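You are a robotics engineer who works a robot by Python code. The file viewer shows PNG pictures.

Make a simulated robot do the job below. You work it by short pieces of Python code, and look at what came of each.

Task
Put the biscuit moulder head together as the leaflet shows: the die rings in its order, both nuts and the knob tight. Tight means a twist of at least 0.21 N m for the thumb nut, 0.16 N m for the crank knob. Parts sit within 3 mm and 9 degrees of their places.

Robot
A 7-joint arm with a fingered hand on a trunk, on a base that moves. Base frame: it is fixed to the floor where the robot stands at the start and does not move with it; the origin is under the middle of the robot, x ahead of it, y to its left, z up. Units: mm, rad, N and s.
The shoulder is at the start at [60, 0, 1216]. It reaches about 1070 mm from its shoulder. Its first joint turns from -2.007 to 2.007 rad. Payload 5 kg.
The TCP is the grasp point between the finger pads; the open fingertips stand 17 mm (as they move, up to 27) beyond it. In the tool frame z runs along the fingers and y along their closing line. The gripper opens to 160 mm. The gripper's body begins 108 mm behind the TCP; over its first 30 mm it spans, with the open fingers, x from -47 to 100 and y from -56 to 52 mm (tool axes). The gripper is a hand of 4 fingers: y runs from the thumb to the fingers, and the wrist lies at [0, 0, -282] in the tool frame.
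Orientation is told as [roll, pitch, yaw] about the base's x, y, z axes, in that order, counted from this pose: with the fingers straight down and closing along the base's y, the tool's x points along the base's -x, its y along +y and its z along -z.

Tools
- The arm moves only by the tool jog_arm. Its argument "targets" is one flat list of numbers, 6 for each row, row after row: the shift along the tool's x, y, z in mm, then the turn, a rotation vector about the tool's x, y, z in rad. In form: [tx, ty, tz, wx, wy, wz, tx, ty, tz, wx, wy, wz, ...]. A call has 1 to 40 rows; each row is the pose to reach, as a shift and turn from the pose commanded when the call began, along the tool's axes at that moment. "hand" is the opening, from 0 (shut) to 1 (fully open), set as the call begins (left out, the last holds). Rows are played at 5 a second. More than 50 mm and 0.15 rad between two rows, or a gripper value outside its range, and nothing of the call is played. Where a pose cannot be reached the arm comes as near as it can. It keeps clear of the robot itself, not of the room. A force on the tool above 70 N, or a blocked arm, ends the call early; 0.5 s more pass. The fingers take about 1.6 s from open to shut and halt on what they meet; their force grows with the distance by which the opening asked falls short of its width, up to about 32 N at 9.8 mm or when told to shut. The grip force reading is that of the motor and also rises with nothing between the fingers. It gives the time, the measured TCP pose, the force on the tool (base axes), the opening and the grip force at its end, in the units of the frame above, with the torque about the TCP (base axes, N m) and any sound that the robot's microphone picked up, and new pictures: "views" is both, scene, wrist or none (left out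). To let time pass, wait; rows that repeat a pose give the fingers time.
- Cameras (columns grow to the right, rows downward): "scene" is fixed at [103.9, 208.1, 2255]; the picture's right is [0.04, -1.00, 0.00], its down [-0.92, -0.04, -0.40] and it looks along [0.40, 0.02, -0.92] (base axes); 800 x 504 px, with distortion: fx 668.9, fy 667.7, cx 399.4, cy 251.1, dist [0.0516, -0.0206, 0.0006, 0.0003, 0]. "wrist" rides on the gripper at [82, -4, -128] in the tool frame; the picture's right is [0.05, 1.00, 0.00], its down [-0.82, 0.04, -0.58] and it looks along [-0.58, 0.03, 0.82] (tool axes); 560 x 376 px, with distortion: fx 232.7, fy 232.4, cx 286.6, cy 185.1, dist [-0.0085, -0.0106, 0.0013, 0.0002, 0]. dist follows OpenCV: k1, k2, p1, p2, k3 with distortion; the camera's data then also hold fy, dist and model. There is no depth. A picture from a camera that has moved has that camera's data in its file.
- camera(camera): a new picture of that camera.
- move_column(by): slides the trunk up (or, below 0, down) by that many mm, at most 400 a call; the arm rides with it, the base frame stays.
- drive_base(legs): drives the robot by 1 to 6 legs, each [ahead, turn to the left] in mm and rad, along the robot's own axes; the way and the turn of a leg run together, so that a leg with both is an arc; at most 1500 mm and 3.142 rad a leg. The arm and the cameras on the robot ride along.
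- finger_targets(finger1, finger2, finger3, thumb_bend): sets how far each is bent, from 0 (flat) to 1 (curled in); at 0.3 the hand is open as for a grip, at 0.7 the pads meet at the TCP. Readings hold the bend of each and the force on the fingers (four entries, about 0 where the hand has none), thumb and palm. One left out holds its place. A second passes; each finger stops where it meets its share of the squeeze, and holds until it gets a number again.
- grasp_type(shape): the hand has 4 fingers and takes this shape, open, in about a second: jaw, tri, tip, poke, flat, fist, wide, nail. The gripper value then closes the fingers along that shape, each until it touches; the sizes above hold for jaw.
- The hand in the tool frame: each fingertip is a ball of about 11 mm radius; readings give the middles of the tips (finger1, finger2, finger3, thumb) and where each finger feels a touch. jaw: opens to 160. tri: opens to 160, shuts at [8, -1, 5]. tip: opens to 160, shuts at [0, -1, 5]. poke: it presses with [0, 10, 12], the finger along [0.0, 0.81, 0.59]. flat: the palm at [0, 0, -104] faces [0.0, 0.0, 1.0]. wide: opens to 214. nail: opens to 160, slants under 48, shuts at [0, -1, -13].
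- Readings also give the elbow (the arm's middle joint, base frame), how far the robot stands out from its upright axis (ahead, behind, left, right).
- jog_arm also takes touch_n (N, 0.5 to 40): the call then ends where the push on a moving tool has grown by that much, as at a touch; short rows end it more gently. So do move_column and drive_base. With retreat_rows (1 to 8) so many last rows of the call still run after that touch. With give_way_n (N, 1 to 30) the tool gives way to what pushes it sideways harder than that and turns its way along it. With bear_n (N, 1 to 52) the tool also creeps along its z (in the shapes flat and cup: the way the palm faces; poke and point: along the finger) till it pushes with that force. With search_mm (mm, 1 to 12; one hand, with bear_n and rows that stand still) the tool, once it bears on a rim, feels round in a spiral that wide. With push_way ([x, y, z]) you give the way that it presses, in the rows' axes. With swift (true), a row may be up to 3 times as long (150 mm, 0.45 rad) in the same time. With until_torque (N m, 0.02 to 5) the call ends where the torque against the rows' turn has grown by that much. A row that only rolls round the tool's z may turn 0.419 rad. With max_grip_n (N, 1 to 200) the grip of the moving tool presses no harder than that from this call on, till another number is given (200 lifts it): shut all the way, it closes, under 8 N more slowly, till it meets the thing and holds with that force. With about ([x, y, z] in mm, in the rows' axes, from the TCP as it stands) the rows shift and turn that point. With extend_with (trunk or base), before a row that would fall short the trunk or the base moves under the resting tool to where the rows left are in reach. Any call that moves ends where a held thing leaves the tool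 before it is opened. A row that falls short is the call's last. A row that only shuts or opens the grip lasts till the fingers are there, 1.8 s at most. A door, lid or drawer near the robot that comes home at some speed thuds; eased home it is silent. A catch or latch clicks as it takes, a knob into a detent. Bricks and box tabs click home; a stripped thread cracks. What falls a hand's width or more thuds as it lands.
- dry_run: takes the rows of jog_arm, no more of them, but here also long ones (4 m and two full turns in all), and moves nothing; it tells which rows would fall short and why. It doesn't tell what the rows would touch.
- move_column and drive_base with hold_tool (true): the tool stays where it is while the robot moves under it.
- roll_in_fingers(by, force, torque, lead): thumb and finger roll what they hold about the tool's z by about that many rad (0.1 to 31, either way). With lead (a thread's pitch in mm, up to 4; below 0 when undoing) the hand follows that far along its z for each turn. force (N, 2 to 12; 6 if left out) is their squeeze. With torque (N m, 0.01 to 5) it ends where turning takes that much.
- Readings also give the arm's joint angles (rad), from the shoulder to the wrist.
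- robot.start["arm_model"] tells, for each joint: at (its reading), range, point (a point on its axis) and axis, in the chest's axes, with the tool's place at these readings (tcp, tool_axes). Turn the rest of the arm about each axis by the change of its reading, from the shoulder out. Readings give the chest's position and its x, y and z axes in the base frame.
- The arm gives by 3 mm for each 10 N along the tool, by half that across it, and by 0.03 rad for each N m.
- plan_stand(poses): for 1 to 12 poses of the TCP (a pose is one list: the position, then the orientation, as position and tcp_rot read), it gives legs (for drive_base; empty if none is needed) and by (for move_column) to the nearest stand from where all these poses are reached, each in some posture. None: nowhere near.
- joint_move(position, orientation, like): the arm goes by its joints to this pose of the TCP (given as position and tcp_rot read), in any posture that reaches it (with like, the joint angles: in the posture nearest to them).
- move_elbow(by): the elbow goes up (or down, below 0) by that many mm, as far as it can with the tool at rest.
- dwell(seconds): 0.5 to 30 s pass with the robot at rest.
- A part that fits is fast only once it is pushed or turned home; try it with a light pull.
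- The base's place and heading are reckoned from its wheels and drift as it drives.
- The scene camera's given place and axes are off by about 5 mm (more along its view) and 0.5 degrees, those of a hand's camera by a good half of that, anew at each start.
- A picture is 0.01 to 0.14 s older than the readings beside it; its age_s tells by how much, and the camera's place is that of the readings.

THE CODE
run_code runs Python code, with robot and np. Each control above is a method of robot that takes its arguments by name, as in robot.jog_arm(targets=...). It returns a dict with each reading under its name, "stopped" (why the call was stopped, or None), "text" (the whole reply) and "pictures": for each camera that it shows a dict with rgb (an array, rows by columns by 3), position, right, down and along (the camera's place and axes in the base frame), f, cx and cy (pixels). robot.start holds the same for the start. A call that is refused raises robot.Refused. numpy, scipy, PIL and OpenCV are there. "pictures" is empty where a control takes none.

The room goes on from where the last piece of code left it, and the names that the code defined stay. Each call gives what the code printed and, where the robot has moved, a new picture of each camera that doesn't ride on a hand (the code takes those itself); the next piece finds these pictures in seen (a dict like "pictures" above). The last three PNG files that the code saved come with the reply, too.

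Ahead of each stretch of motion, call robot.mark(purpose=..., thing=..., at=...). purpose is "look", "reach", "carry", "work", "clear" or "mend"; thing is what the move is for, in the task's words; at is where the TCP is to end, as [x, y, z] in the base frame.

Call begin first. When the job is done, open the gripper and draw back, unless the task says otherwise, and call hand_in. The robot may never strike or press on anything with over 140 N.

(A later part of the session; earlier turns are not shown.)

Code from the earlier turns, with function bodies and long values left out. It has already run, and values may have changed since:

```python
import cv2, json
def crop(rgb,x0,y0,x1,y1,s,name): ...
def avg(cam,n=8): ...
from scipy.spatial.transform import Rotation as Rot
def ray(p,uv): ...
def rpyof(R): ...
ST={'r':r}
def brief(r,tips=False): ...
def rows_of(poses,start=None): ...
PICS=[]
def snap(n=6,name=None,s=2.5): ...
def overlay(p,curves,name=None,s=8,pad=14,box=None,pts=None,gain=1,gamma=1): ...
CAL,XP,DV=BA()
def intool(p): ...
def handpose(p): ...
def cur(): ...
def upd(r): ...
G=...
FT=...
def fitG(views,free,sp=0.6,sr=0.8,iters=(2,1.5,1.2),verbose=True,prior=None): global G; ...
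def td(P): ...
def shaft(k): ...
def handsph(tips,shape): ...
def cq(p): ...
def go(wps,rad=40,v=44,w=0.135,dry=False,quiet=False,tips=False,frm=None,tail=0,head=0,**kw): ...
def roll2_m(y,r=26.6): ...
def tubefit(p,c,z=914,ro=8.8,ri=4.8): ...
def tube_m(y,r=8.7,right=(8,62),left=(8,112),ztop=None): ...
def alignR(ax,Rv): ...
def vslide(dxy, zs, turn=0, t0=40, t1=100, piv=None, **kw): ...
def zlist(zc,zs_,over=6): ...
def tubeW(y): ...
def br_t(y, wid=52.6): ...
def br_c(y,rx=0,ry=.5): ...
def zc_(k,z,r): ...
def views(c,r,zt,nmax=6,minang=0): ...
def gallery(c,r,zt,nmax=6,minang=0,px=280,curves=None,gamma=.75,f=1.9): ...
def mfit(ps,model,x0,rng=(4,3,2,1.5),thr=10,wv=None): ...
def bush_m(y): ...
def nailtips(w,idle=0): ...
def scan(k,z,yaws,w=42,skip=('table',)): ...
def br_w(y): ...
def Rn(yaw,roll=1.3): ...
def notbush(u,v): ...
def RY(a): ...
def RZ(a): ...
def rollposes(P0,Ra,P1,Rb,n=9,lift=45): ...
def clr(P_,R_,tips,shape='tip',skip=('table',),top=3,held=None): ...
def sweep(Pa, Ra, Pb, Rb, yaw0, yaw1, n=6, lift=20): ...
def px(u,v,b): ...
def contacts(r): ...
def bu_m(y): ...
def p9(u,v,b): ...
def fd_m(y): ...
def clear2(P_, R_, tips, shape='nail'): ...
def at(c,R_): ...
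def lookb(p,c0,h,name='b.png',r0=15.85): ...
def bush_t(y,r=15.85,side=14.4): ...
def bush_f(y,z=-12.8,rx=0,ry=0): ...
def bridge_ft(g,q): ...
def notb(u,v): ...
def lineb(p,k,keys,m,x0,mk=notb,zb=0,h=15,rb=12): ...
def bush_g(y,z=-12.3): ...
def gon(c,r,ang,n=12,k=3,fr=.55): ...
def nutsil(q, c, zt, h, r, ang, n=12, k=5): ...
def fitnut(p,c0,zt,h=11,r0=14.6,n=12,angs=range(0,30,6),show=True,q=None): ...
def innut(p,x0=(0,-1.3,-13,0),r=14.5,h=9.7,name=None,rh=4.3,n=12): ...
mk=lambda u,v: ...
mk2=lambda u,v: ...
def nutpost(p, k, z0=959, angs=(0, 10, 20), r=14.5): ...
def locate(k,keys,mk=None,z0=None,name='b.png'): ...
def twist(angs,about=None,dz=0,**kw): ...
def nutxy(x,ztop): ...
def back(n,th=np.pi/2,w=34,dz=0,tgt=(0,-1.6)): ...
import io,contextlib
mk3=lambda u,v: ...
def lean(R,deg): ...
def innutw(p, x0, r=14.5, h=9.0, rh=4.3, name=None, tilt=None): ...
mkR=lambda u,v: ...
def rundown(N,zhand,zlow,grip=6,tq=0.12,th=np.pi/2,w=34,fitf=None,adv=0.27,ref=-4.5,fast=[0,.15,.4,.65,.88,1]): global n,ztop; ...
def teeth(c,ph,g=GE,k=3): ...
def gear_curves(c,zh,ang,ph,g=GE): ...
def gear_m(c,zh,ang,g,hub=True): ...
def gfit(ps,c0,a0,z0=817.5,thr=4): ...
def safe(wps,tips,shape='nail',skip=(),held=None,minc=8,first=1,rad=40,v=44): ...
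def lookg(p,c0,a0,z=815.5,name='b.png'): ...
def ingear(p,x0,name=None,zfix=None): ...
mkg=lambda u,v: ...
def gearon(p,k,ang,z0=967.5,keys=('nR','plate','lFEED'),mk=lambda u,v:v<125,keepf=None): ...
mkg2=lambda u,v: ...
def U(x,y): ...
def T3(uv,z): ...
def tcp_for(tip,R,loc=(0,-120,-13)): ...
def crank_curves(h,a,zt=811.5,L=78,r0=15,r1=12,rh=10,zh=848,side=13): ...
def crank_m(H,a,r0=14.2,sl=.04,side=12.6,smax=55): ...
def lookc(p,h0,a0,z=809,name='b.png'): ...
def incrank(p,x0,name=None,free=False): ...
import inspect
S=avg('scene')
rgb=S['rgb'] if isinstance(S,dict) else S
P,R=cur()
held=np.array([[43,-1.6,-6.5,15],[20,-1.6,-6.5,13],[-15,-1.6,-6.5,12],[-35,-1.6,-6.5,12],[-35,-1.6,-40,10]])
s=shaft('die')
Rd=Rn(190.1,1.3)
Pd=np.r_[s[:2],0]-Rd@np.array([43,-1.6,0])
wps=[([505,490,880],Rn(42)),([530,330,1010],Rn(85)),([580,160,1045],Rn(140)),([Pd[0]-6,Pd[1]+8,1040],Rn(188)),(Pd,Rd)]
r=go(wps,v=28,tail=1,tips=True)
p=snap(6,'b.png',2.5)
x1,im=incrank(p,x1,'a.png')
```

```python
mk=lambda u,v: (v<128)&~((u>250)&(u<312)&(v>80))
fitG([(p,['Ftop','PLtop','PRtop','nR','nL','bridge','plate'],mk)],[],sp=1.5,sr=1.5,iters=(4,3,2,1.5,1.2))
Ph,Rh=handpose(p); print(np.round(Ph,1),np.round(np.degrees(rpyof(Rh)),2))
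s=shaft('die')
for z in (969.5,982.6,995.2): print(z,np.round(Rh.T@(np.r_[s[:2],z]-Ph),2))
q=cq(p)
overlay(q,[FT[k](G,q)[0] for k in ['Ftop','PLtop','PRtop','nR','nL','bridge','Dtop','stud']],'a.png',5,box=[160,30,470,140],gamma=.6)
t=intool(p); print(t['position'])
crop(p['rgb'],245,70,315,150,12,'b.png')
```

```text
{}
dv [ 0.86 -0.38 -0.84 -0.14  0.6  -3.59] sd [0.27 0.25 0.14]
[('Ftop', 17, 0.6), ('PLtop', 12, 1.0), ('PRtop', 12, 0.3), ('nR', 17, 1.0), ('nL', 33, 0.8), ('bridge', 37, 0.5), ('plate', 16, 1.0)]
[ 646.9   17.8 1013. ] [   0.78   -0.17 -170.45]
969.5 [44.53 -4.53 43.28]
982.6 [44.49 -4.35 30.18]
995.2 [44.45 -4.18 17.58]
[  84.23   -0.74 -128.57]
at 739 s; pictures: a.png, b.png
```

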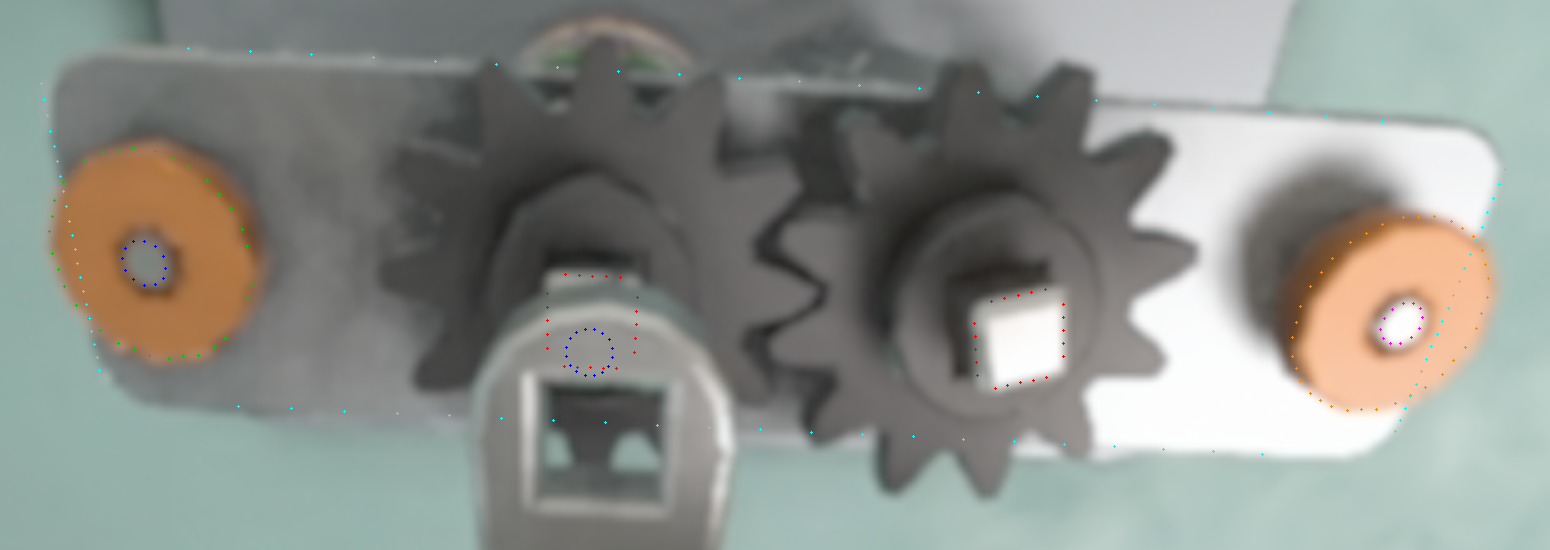

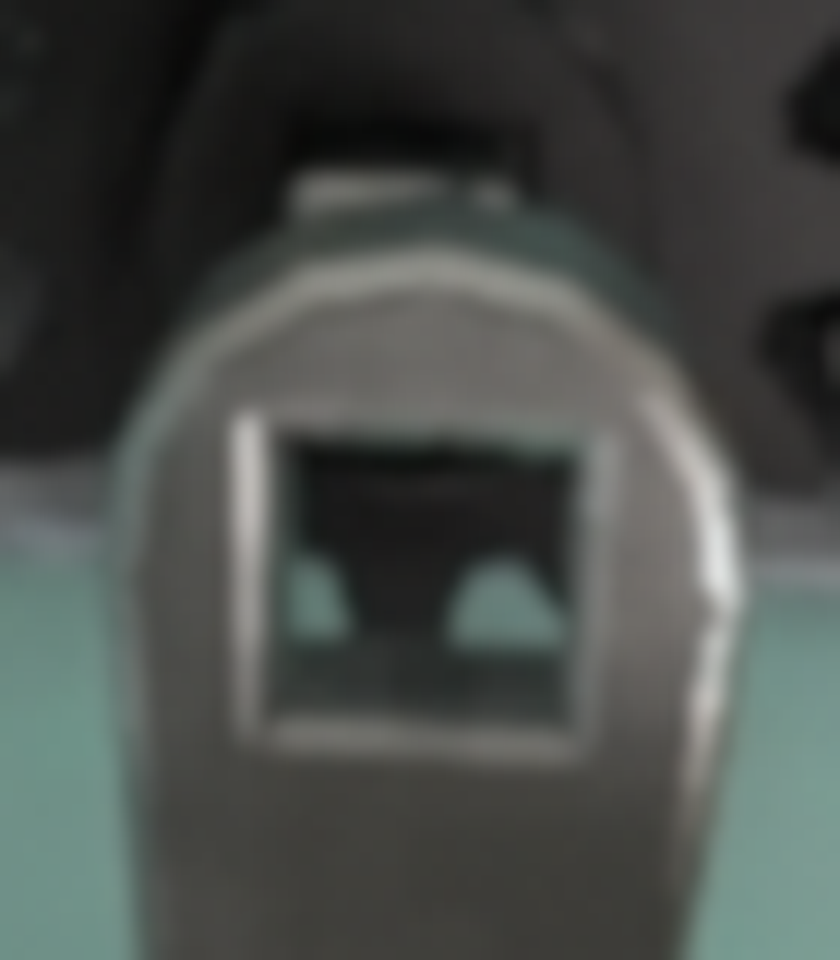

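```python
R=ST['cR']; d=R@np.array([1.5,-2.4,0])
r=vslide(d[:2],[3,8,13,17,20,22.5,24],touch_n=2); brief(r)
p=snap(6); x1,im=incrank(p,x1)
fitG([(p,['Ftop','PLtop','PRtop','nR','nL','bridge','plate'],mk)],[],sp=1.5,sr=1.5,iters=(4,3,2,1.5,1.2))
Ph,Rh=handpose(p); print(np.round(Ph,1),np.round(np.degrees(rpyof(Rh)),2))
for z in (969.5,982.6,995.2): print(z,np.round(Rh.T@(np.r_[s[:2],z]-Ph),2))
q=cq(p)
overlay(q,[FT[k](G,q)[0] for k in ['Ftop','PLtop','PRtop','nR','nL','bridge','Dtop','stud']],'a.png',5,box=[140,30,490,160],gamma=.6)
crop(p['rgb'],245,70,315,150,12,'b.png')
```

```text
t 740.5 P [649.0, 21.5, 989.1] rpy [   1.     0.3 -169.8] F [0.4, -0.6, -0.7] M [0.0, 0.01, -0.04] w 134.2 gf 14.0 q [-0.96  0.31 -0.83  2.39 -2.58 -0.66 -1.75] chestz 1216.8 ['touch: [-, [1.7, 10.0, -11.4], -, [1.3, -13.6, -11.6]]', "joints allow a turn about the tool's z of: [5.236, -1.396]"]
in hand [42.6  -1.97 -9.15 -0.35] 0.23 44 hole ray [279.9 118. ] handle top [-39.   -1.8   7.7] [272.7 286.3]
{}
dv [-0.55 -0.64 -0.01  2.47 -8.55 -1.99] sd [0.4  0.27 0.14]
[('Ftop', 17, 0.5), ('PLtop', 12, 0.7), ('PRtop', 12, 0.4), ('nR', 12, 0.8), ('nL', 33, 0.7), ('bridge', 32, 0.8), ('plate', 17, 1.0)]
[648.5  20.8 987.4] [   0.93    0.83 -170.05]
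969.5 [42.06 -1.23 18.47]
982.6 [42.25 -1.02  5.37]
995.2 [42.43 -0.81 -7.22]
at 741 s; pictures: scene, a.png, b.png
```

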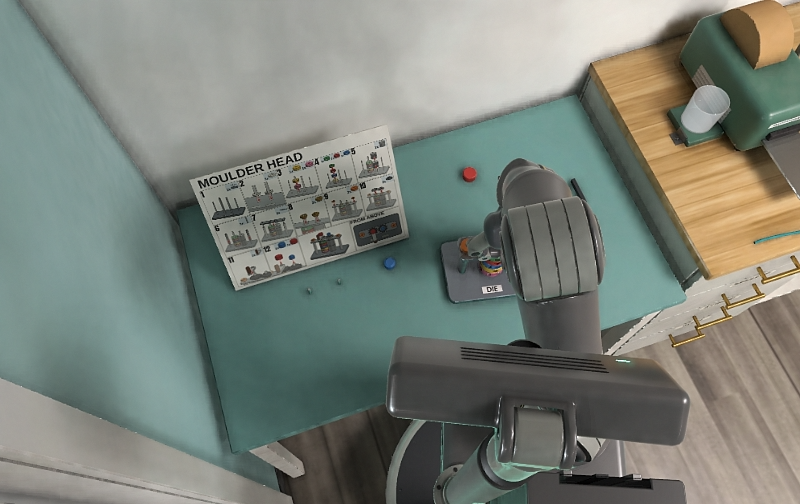

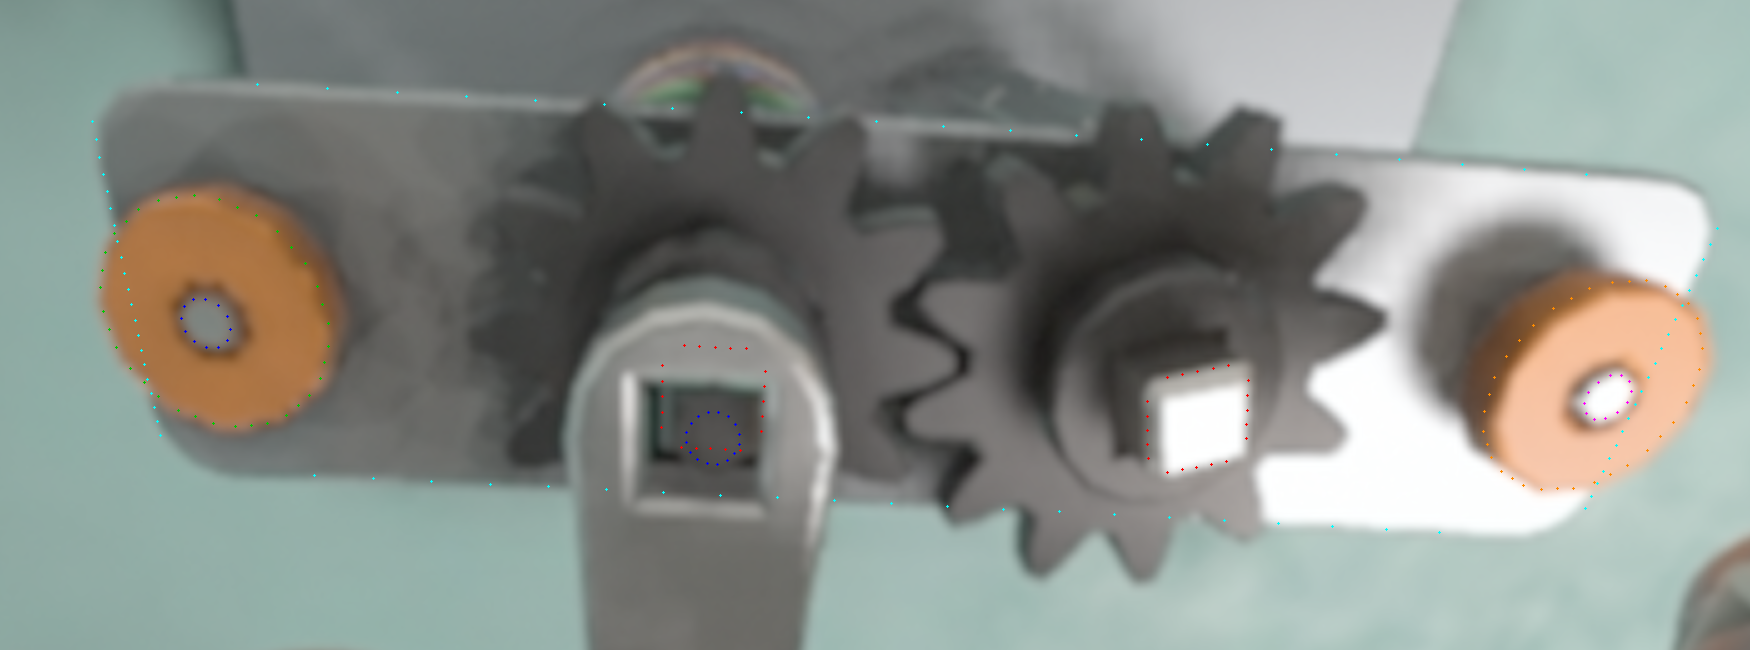

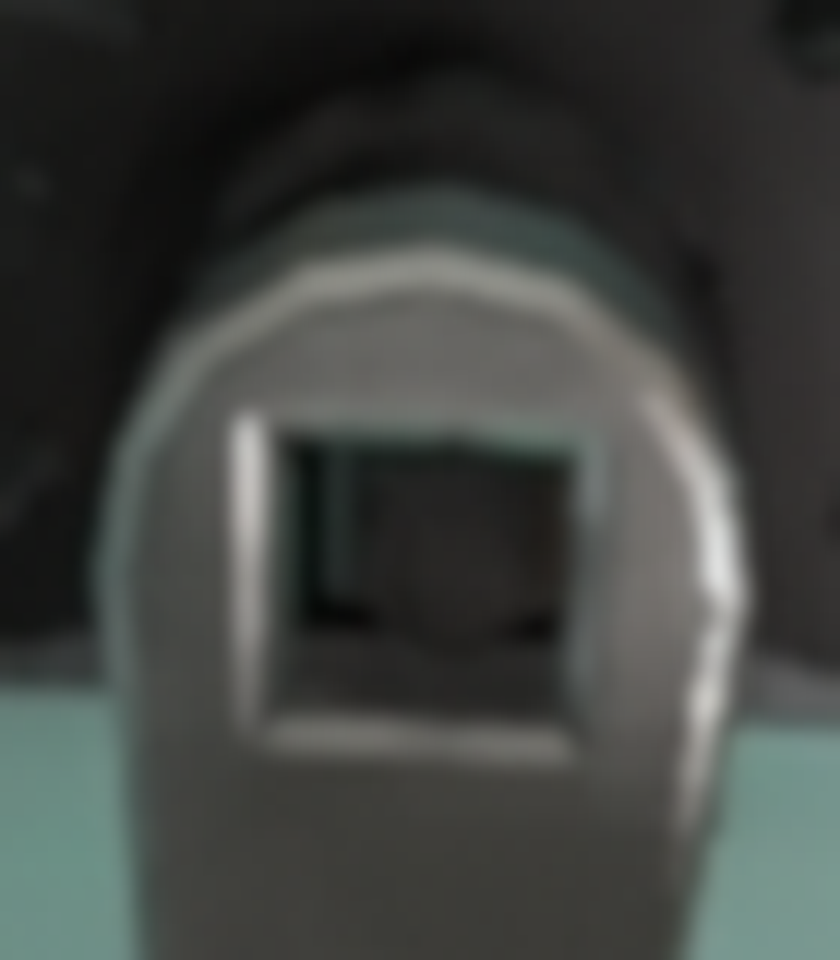

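```python
R=ST['cR']; d=R@np.array([-0.3,0.8,0])
r=vslide(d[:2],[0.5,2,3.5,5,6.5,8,10,12,14,16,17.5,19,20],touch_n=1.6); brief(r)
p=snap(6); x1,im=incrank(p,x1)
fitG([(p,['Ftop','PLtop','PRtop','nR','nL','bridge','plate'],mk)],[],sp=1.5,sr=1.5,iters=(4,3,2,1.5,1.2))
Ph,Rh=handpose(p); print(np.round(Ph,1),np.round(np.degrees(rpyof(Rh)),2))
for z in (969.5,982.6,995.2): print(z,np.round(Rh.T@(np.r_[s[:2],z]-Ph),2))
q=cq(p)
crop(p['rgb'],0,0,560,376,2.5,'a.png')
crop(np.uint8(255*(p['f32']/255)**.7),245,70,315,150,12,'b.png')
```

```text
t 742.7 P [649.8, 19.0, 980.2] rpy [   0.9    0.4 -169.8] F [-0.5, -0.1, -0.4] M [0.03, -0.03, 0.01] w 134.1 gf 14.4 q [-0.96  0.34 -0.83  2.39 -2.52 -0.64 -1.82] chestz 1217.3 ['touch: [-, [-0.5, 10.8, -12.2], -, [0.8, -14.3, -13.4]]', "joints allow a turn about the tool's z of: [5.236, -1.396]", "stopped in row 8: the force on the tool changed by as much as was asked; the commanded pose now lies on the row's line, as far along as the tool got"]
in hand [ 42.8   -1.82 -14.55   1.23] 0.22 39 hole ray [279.9 121.3] handle top [-37.7  -1.8   7.7] [272.9 285. ]
{}
dv [ 1.44 -0.97 -0.14 -0.72 -3.13 -3.43] sd [0.49 0.22 0.15]
[('Ftop', 17, 0.5), ('PLtop', 9, 0.7), ('PRtop', 12, 0.4), ('nR', 6, 0.4), ('nL', 32, 0.7), ('bridge', 26, 0.8), ('plate', 13, 1.0)]
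[648.7  19.4 979.9] [   0.95    0.55 -170.06]
969.5 [42.22 -2.59 10.72]
982.6 [42.35 -2.38 -2.38]
995.2 [ 42.47  -2.17 -14.98]
at 743 s; pictures: scene, a.png, b.png
```

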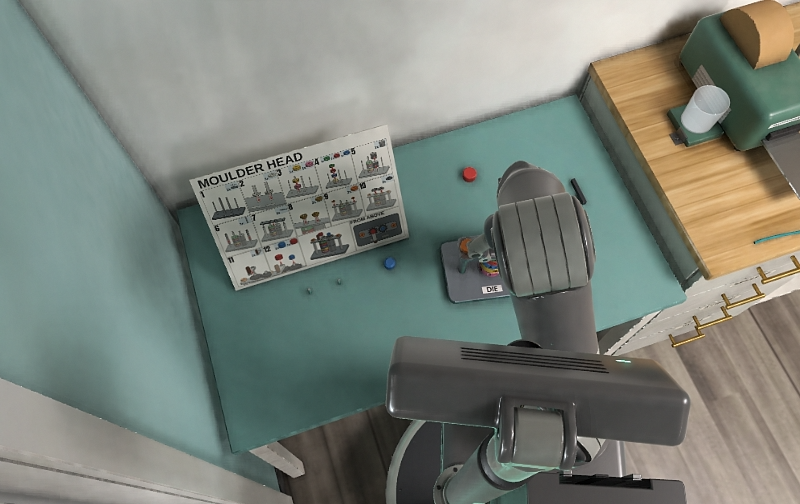

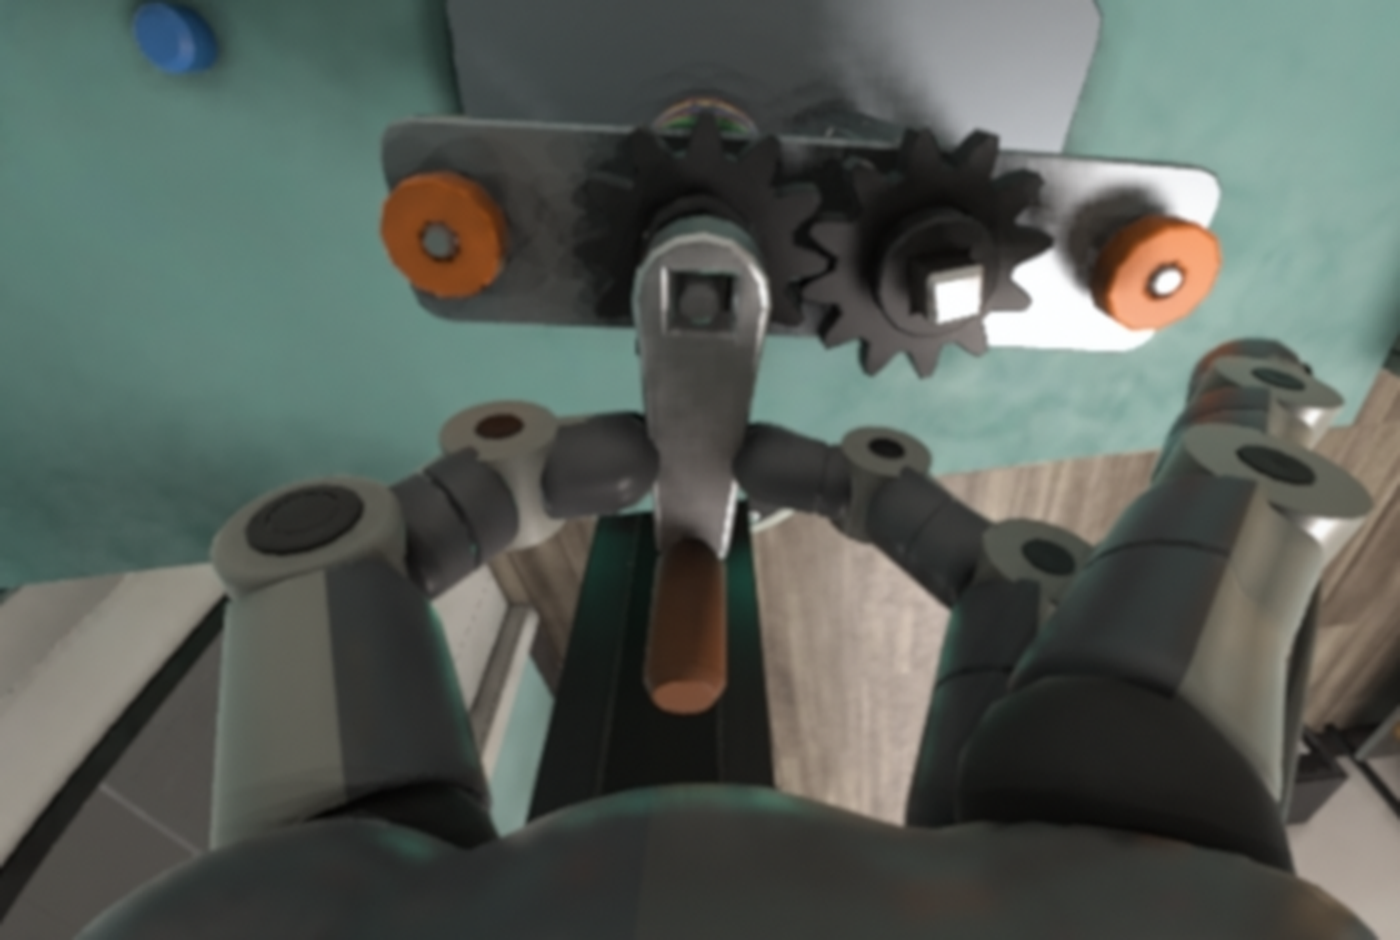

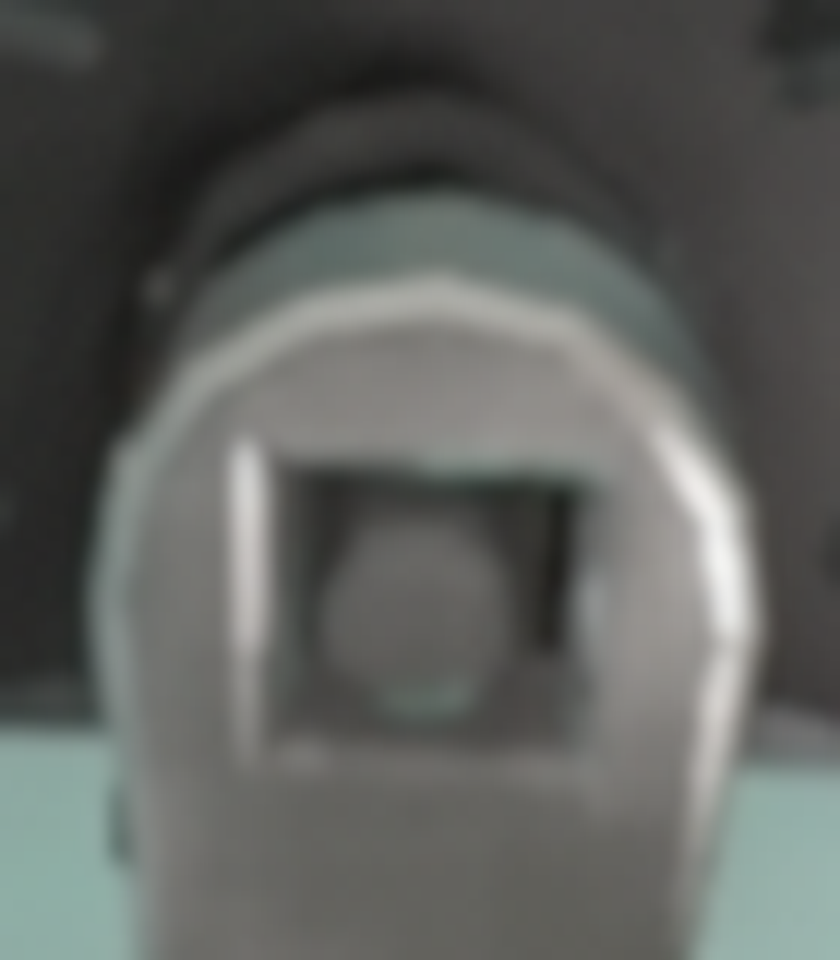

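```python
H=np.array([43,-1.8,-9.])
def about_move(piv,steps,**kw):
    # steps: list of (dx,dy,dz tool-axes at start, lean deg, rz deg)
    P,R=cur(); piv=np.array(piv,float); C=P+R@piv; poses=[]
    for dx,dy,dz,ln,rz in steps:
        R2=Rot.from_euler('z',rz,degrees=True).as_matrix()@lean(R,ln)
        poses.append((C+np.array([dx,dy,-dz])-R2@piv,R2))
    r=robot.jog_arm(targets=rows_of(poses),**kw)
    if r['stopped']:
        k=int(np.argmin([np.linalg.norm(a-np.array(r['position'])) for a,b in poses]))
    else: k=-1
    ST['cR']=poses[k][1]; return upd(r)
def locate(keys=('Ftop','PLtop','PRtop','nR','nL','bridge','plate'),m=None):
    global p,Ph,Rh
    p=snap(6)
    with contextlib.redirect_stdout(io.StringIO()): fitG([(p,list(keys),m or mk)],[],sp=1.5,sr=1.5,iters=(4,3,2,1.5,1.2))
    Ph,Rh=handpose(p); print('hand',np.round(Ph,1),np.round(np.degrees(rpyof(Rh)),2))
d=ST['cR']@np.array([0,-0.7,0])
r=about_move(H,[(0,0,-0.3,1.5,0),(d[0]*.7,d[1]*.7,-0.3,3.5,0),(d[0],d[1],0,4.5,0)]); brief(r)
locate(); x1,im=incrank(p,x1)
for z in (969.5,982.6,995.2): print(z,np.round(Rh.T@(np.r_[s[:2],z]-Ph),2))
crop(np.uint8(255*(p['f32']/255)**.7),245,70,315,150,12,'b.png')
```

```text
t 743.8 P [648.9, 20.0, 984.6] rpy [   0.8   -4.2 -170.2] F [-0.6, 0.3, -0.4] M [0.0, -0.01, -0.03] w 134.1 gf 14.3 q [-0.94  0.38 -0.83  2.33 -2.51 -0.78 -1.75] chestz 1217.3 ['touch: [-, [0.6, 10.4, -12.3], -, [0.8, -13.7, -11.2]]', "joints allow a turn about the tool's z of: [5.061, -1.396]"]
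hand [648.   19.8 982.7] [   0.86   -3.87 -170.53]
in hand [42.26 -2.03 -9.01 -0.68] 0.13 42 hole ray [279.7 118.6] handle top [-38.3  -1.8   7.8] [272.8 285.7]
969.5 [43.78 -2.37 10.24]
982.6 [42.89 -2.17 -2.82]
995.2 [ 42.04  -1.98 -15.39]
at 744 s; pictures: scene, b.png
```

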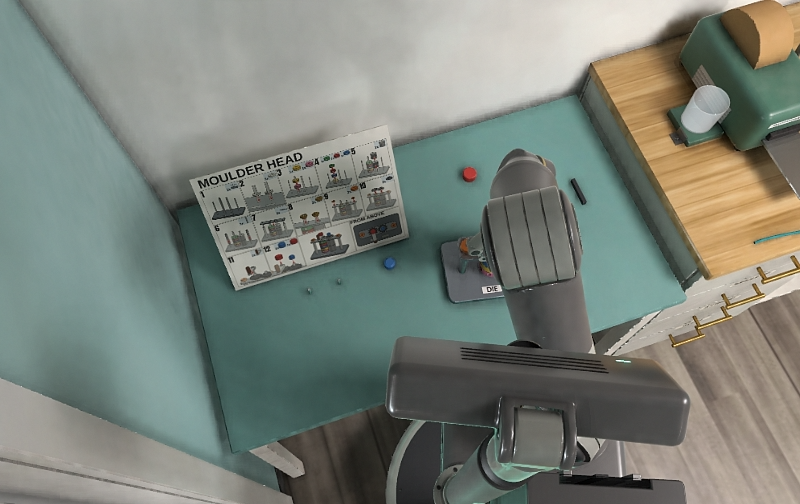

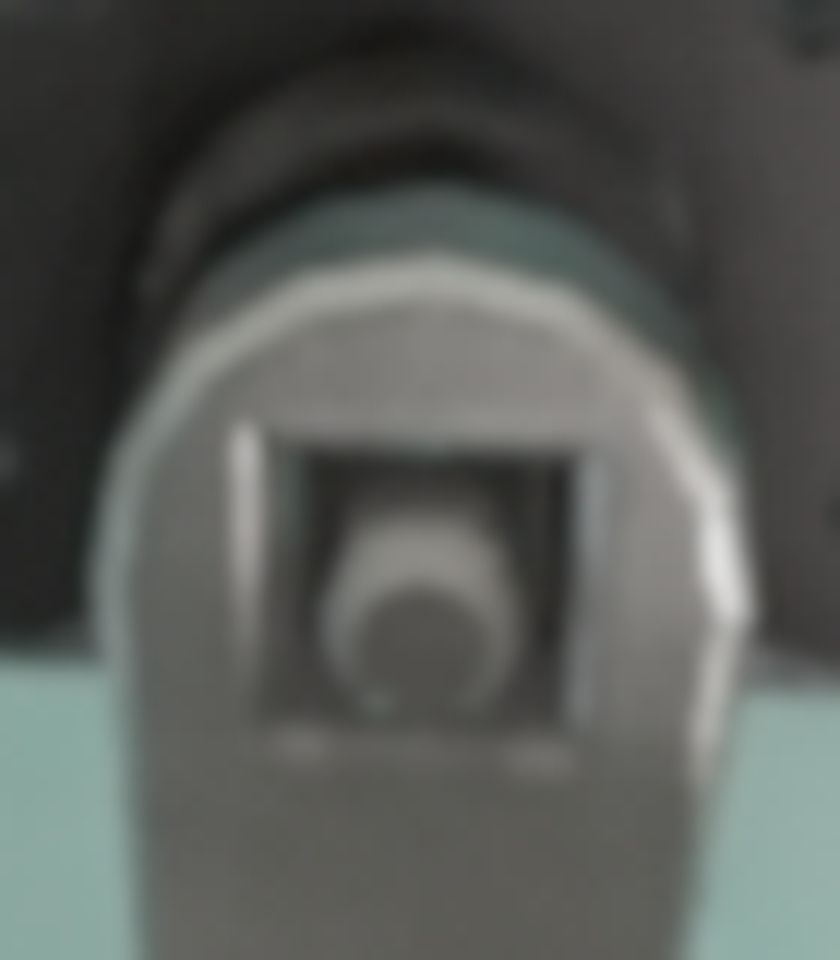

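```python
st=[(0,0,z,-2.3*min(1,z/5),0) for z in (1,2.5,4,5.5,7,8.5,10,11.5,13,14)]
r=about_move(H,st,touch_n=2); brief(r)
locate(); x1,im=incrank(p,x1)
for z in (969.5,982.6,995.2): print(z,np.round(Rh.T@(np.r_[s[:2],z]-Ph),2))
crop(p['rgb'],0,0,560,376,2.5,'a.png')
crop(np.uint8(255*(p['f32']/255)**.7),245,70,315,150,12,'b.png')
```

```text
t 744.8 P [648.1, 20.0, 983.5] rpy [   0.9   -3.7 -170.2] F [-0.8, -0.6, -0.5] M [0.04, -0.04, 0.04] w 134.1 gf 14.4 q [-0.94  0.38 -0.83  2.33 -2.51 -0.76 -1.76] chestz 1217.3 ['touch: [-, [-0.2, 10.8, -12.2], -, [0.5, -13.1, -12.8]]', "joints allow a turn about the tool's z of: [5.061, -1.396]", "stopped in row 3: the force on the tool changed by as much as was asked; the commanded pose now lies on the row's line, as far along as the tool got"]
hand [647.9  19.7 981.5] [   0.92   -3.56 -170.52]
in hand [ 42.52  -1.92 -12.53   0.33] 0.4 44 hole ray [279.8 120.4] handle top [-37.7  -1.8   7.8] [272.8 285.1]
969.5 [43.76 -2.43  9.28]
982.6 [42.95 -2.22 -3.8 ]
995.2 [ 42.17  -2.02 -16.37]
at 745 s; pictures: scene, a.png, b.png
```

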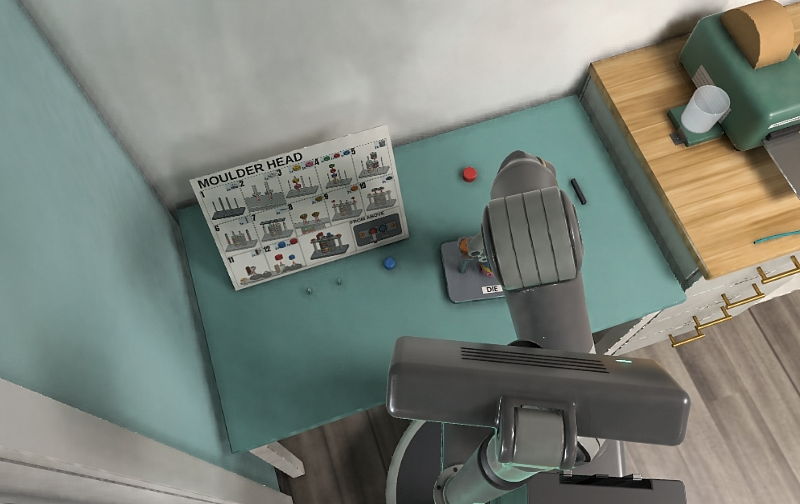

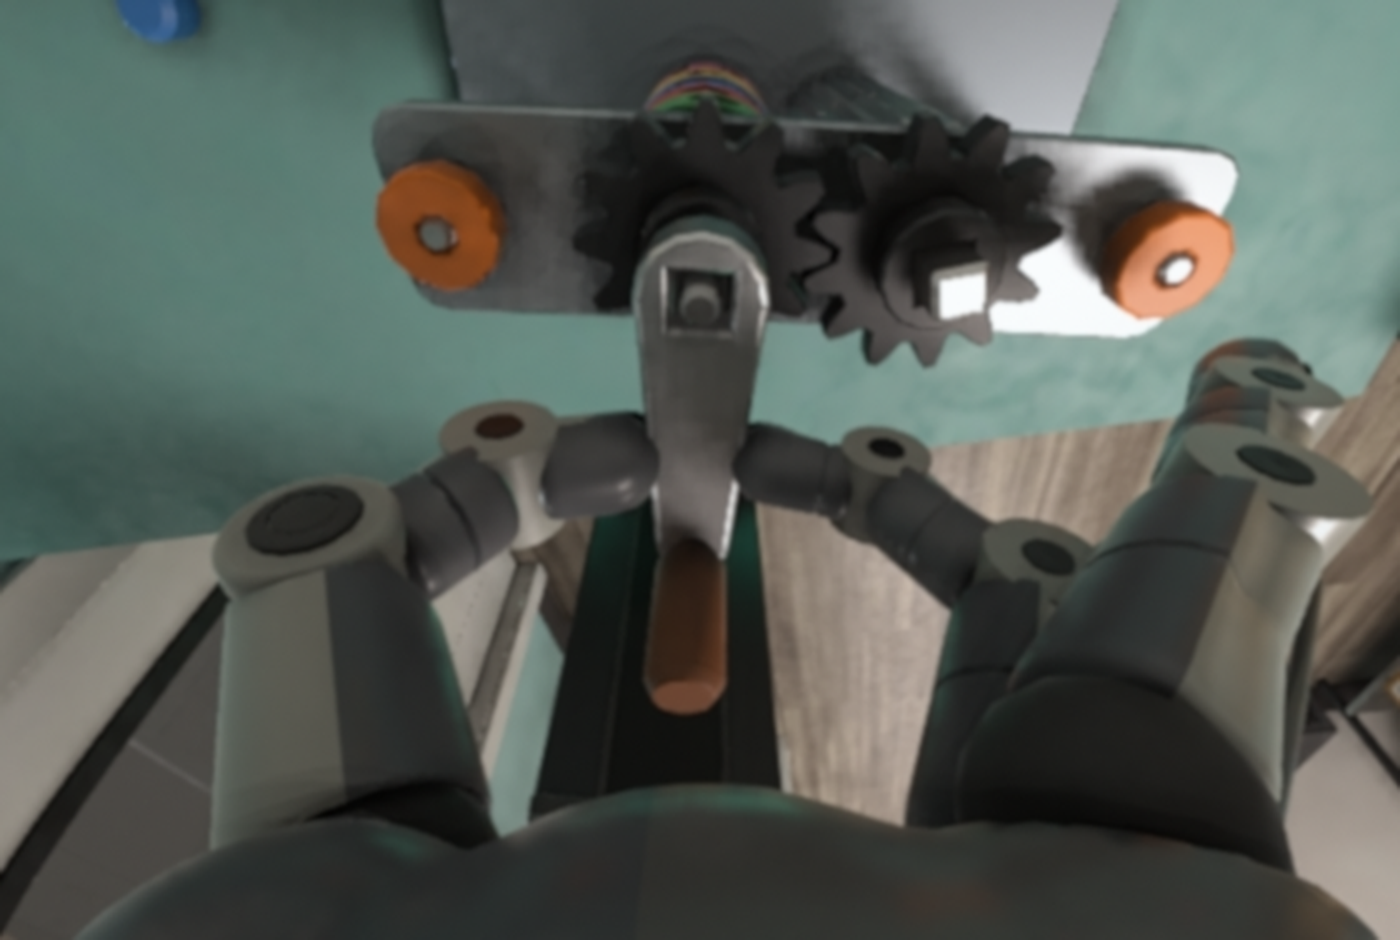

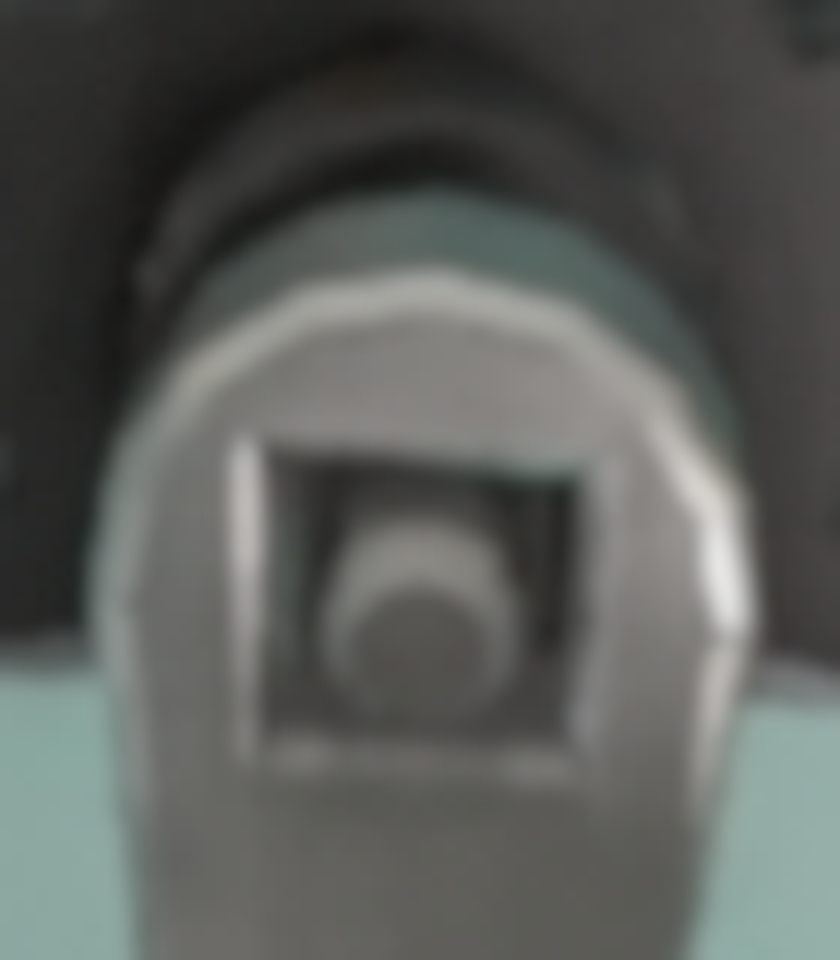

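```python
p=snap(16); t=intool(p)
def px(cx,cy): return np.array([245+cx/12-.5,70+cy/12-.5])
def at(t,uv,z): 
    d=ray(t,np.array(uv)); d=np.ravel(d); return t['position']+d*(z-t['position'][2])/d[2]
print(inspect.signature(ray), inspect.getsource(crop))
for nm,c in dict(stud=(420,655),near=(420,452),far=(420,752),farb=(330,660),rimtop=(430,272),rimbot=(430,190),L=(245,600),R=(598,600),oL=(90,580),oR=(760,600)).items():
    print(nm,[np.round(at(t,px(*c),z)[:2],1).tolist() for z in (-16,-13,-10,-4,-1)])
q=cq(p); DV[id(p)]=DV[id(PICS[-2])]; q=cq(p)
overlay(q,[FT[k](G,q)[0] for k in ['Dtop','stud','Ftop']],'a.png',12,box=[250,80,400,150],gamma=.6)
f=p['f32'][95:145,258:303]; f=np.clip((f-15)/(130-15),0,1)**.7
cv2.imwrite('b.png',cv2.resize(np.uint8(f*255),None,fx=20,fy=20,interpolation=cv2.INTER_LANCZOS4)[...,::-1])
r=robot.dwell(seconds=0.5) if False else None
print(ST['r']['text'][:300])
```

```text
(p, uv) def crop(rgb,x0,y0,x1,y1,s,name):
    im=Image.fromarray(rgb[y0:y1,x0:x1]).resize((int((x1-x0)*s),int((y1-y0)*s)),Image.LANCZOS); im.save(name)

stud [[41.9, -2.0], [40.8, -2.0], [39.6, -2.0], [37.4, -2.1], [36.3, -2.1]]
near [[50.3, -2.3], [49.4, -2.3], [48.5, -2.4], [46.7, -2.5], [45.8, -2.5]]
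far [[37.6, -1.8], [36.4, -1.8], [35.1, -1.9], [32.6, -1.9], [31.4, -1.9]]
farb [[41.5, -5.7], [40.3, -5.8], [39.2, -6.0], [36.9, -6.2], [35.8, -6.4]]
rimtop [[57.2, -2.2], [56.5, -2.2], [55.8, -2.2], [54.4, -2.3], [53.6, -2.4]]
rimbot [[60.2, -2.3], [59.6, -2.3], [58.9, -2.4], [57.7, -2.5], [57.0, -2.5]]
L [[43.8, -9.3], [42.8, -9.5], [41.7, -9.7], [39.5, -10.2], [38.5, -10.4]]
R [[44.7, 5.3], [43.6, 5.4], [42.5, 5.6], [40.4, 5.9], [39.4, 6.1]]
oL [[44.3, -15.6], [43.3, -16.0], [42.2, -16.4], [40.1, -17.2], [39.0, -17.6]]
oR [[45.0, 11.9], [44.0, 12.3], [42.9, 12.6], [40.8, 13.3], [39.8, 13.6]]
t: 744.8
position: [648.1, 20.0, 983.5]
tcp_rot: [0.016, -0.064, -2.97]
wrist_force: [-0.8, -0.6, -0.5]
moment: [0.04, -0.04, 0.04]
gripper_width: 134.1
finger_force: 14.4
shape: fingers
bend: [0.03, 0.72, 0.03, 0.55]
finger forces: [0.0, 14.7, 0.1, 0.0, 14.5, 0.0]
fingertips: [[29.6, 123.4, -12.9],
at 745 s; pictures: a.png, b.png
```

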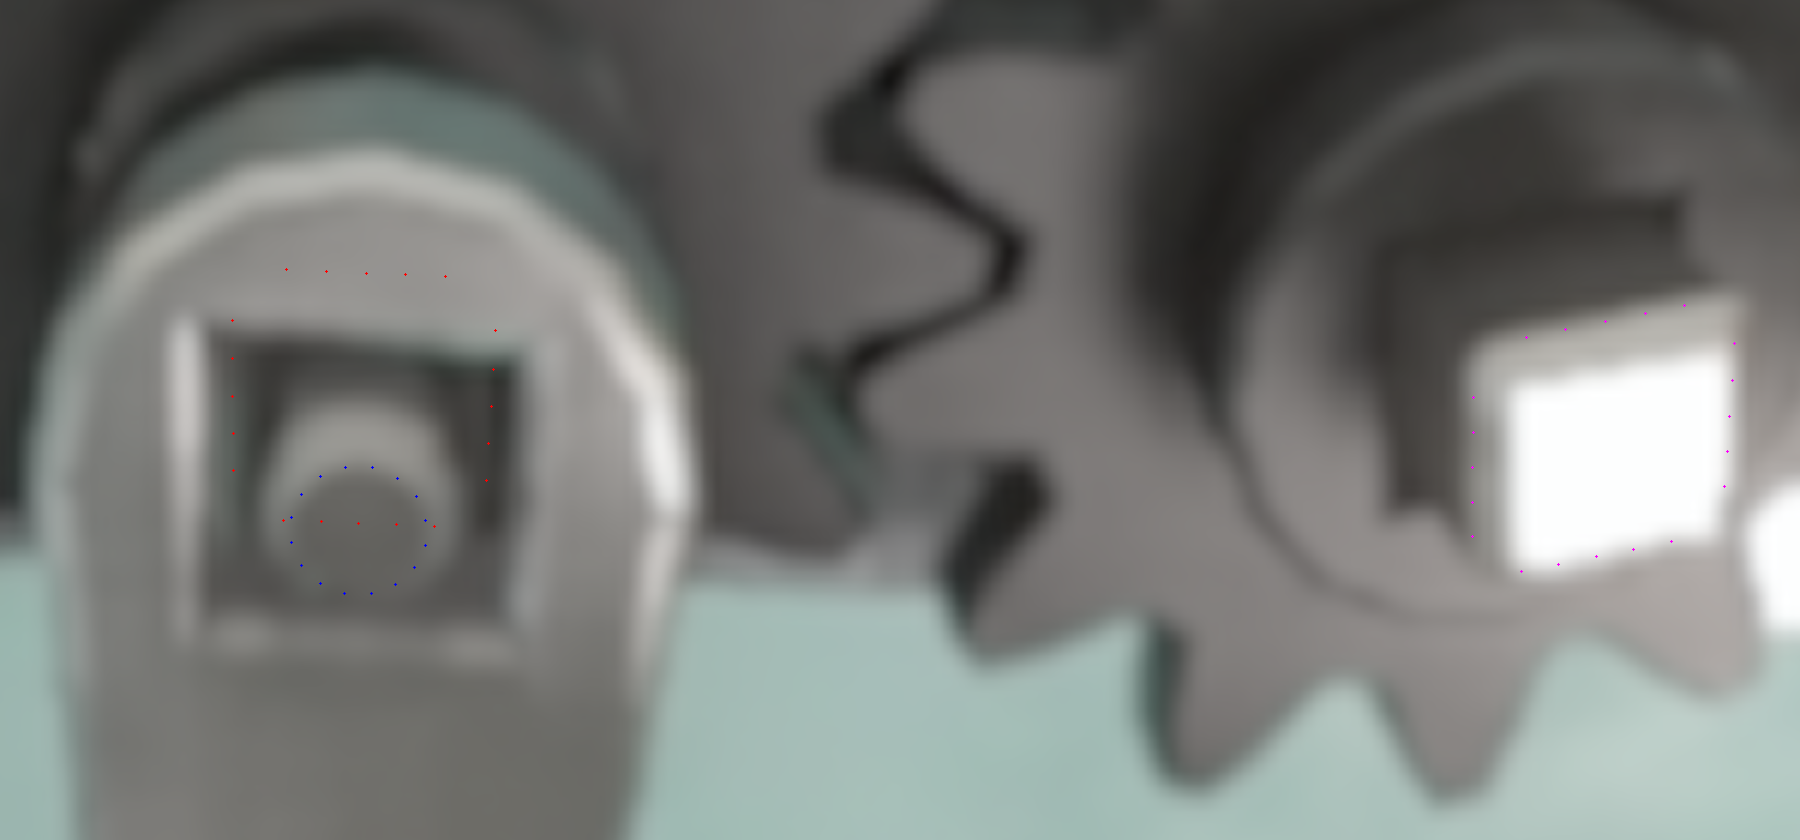

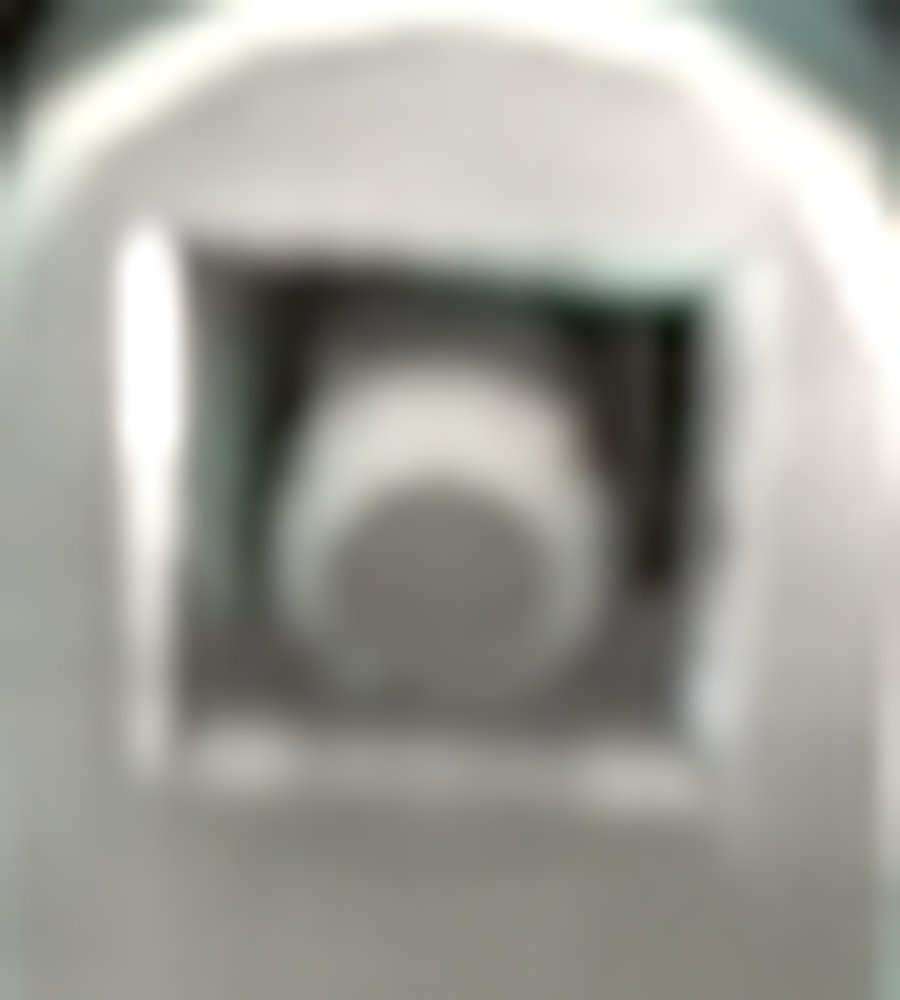

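```python
robot.mark(purpose="work",thing="crank",at=[648,20,973])
d=ST['cR']@np.array([0,-0.7,0])
st=[(d[0]*.6,d[1]*.6,0,.4,0),(d[0],d[1],0.3,.8,1.0),(d[0],d[1],1,.8,-1.0),(d[0],d[1],2,.8,.8),(d[0],d[1],3,.6,-.6),(d[0],d[1],4.2,.3,.4),(d[0],d[1],5.5,0,0)]+[(d[0],d[1],z,0,0) for z in (7,8.5,10,11.5)]
r=about_move(H,st,touch_n=3); brief(r)
locate(); x1,im=incrank(p,x1)
for z in (969.5,982.6,995.2): print(z,np.round(Rh.T@(np.r_[s[:2],z]-Ph),2))
crop(p['rgb'],0,0,560,376,2.5,'a.png')
crop(np.uint8(255*(p['f32']/255)**.7),245,70,315,150,12,'b.png')
```

```text
t 746.8 P [648.4, 20.8, 979.0] rpy [   0.9   -3.4 -170. ] F [-1.5, -2.5, -0.1] M [0.03, -0.03, 0.01] w 134.1 gf 15.0 q [-0.93  0.39 -0.82  2.34 -2.5  -0.75 -1.77] chestz 1217.3 ['touch: [-, [0.2, 10.2, -11.5], -, [0.7, -13.5, -12.2]]', "joints allow a turn about the tool's z of: [5.061, -1.396]", "stopped in row 7: the force on the tool changed by as much as was asked; the commanded pose now lies on the row's line, as far along as the tool got"]
hand [647.6  20.7 977.3] [   0.92   -2.97 -170.35]
in hand [ 42.41  -1.64 -10.07  -0.18] 0.16 40 hole ray [280.4 119. ] handle top [-38.1  -2.2   7.8] [272.1 285.5]
969.5 [43.55 -1.2   5.5 ]
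982.6 [42.87 -0.99 -7.58]
995.2 [ 42.22  -0.79 -20.16]
at 747 s; pictures: scene, a.png, b.png
```

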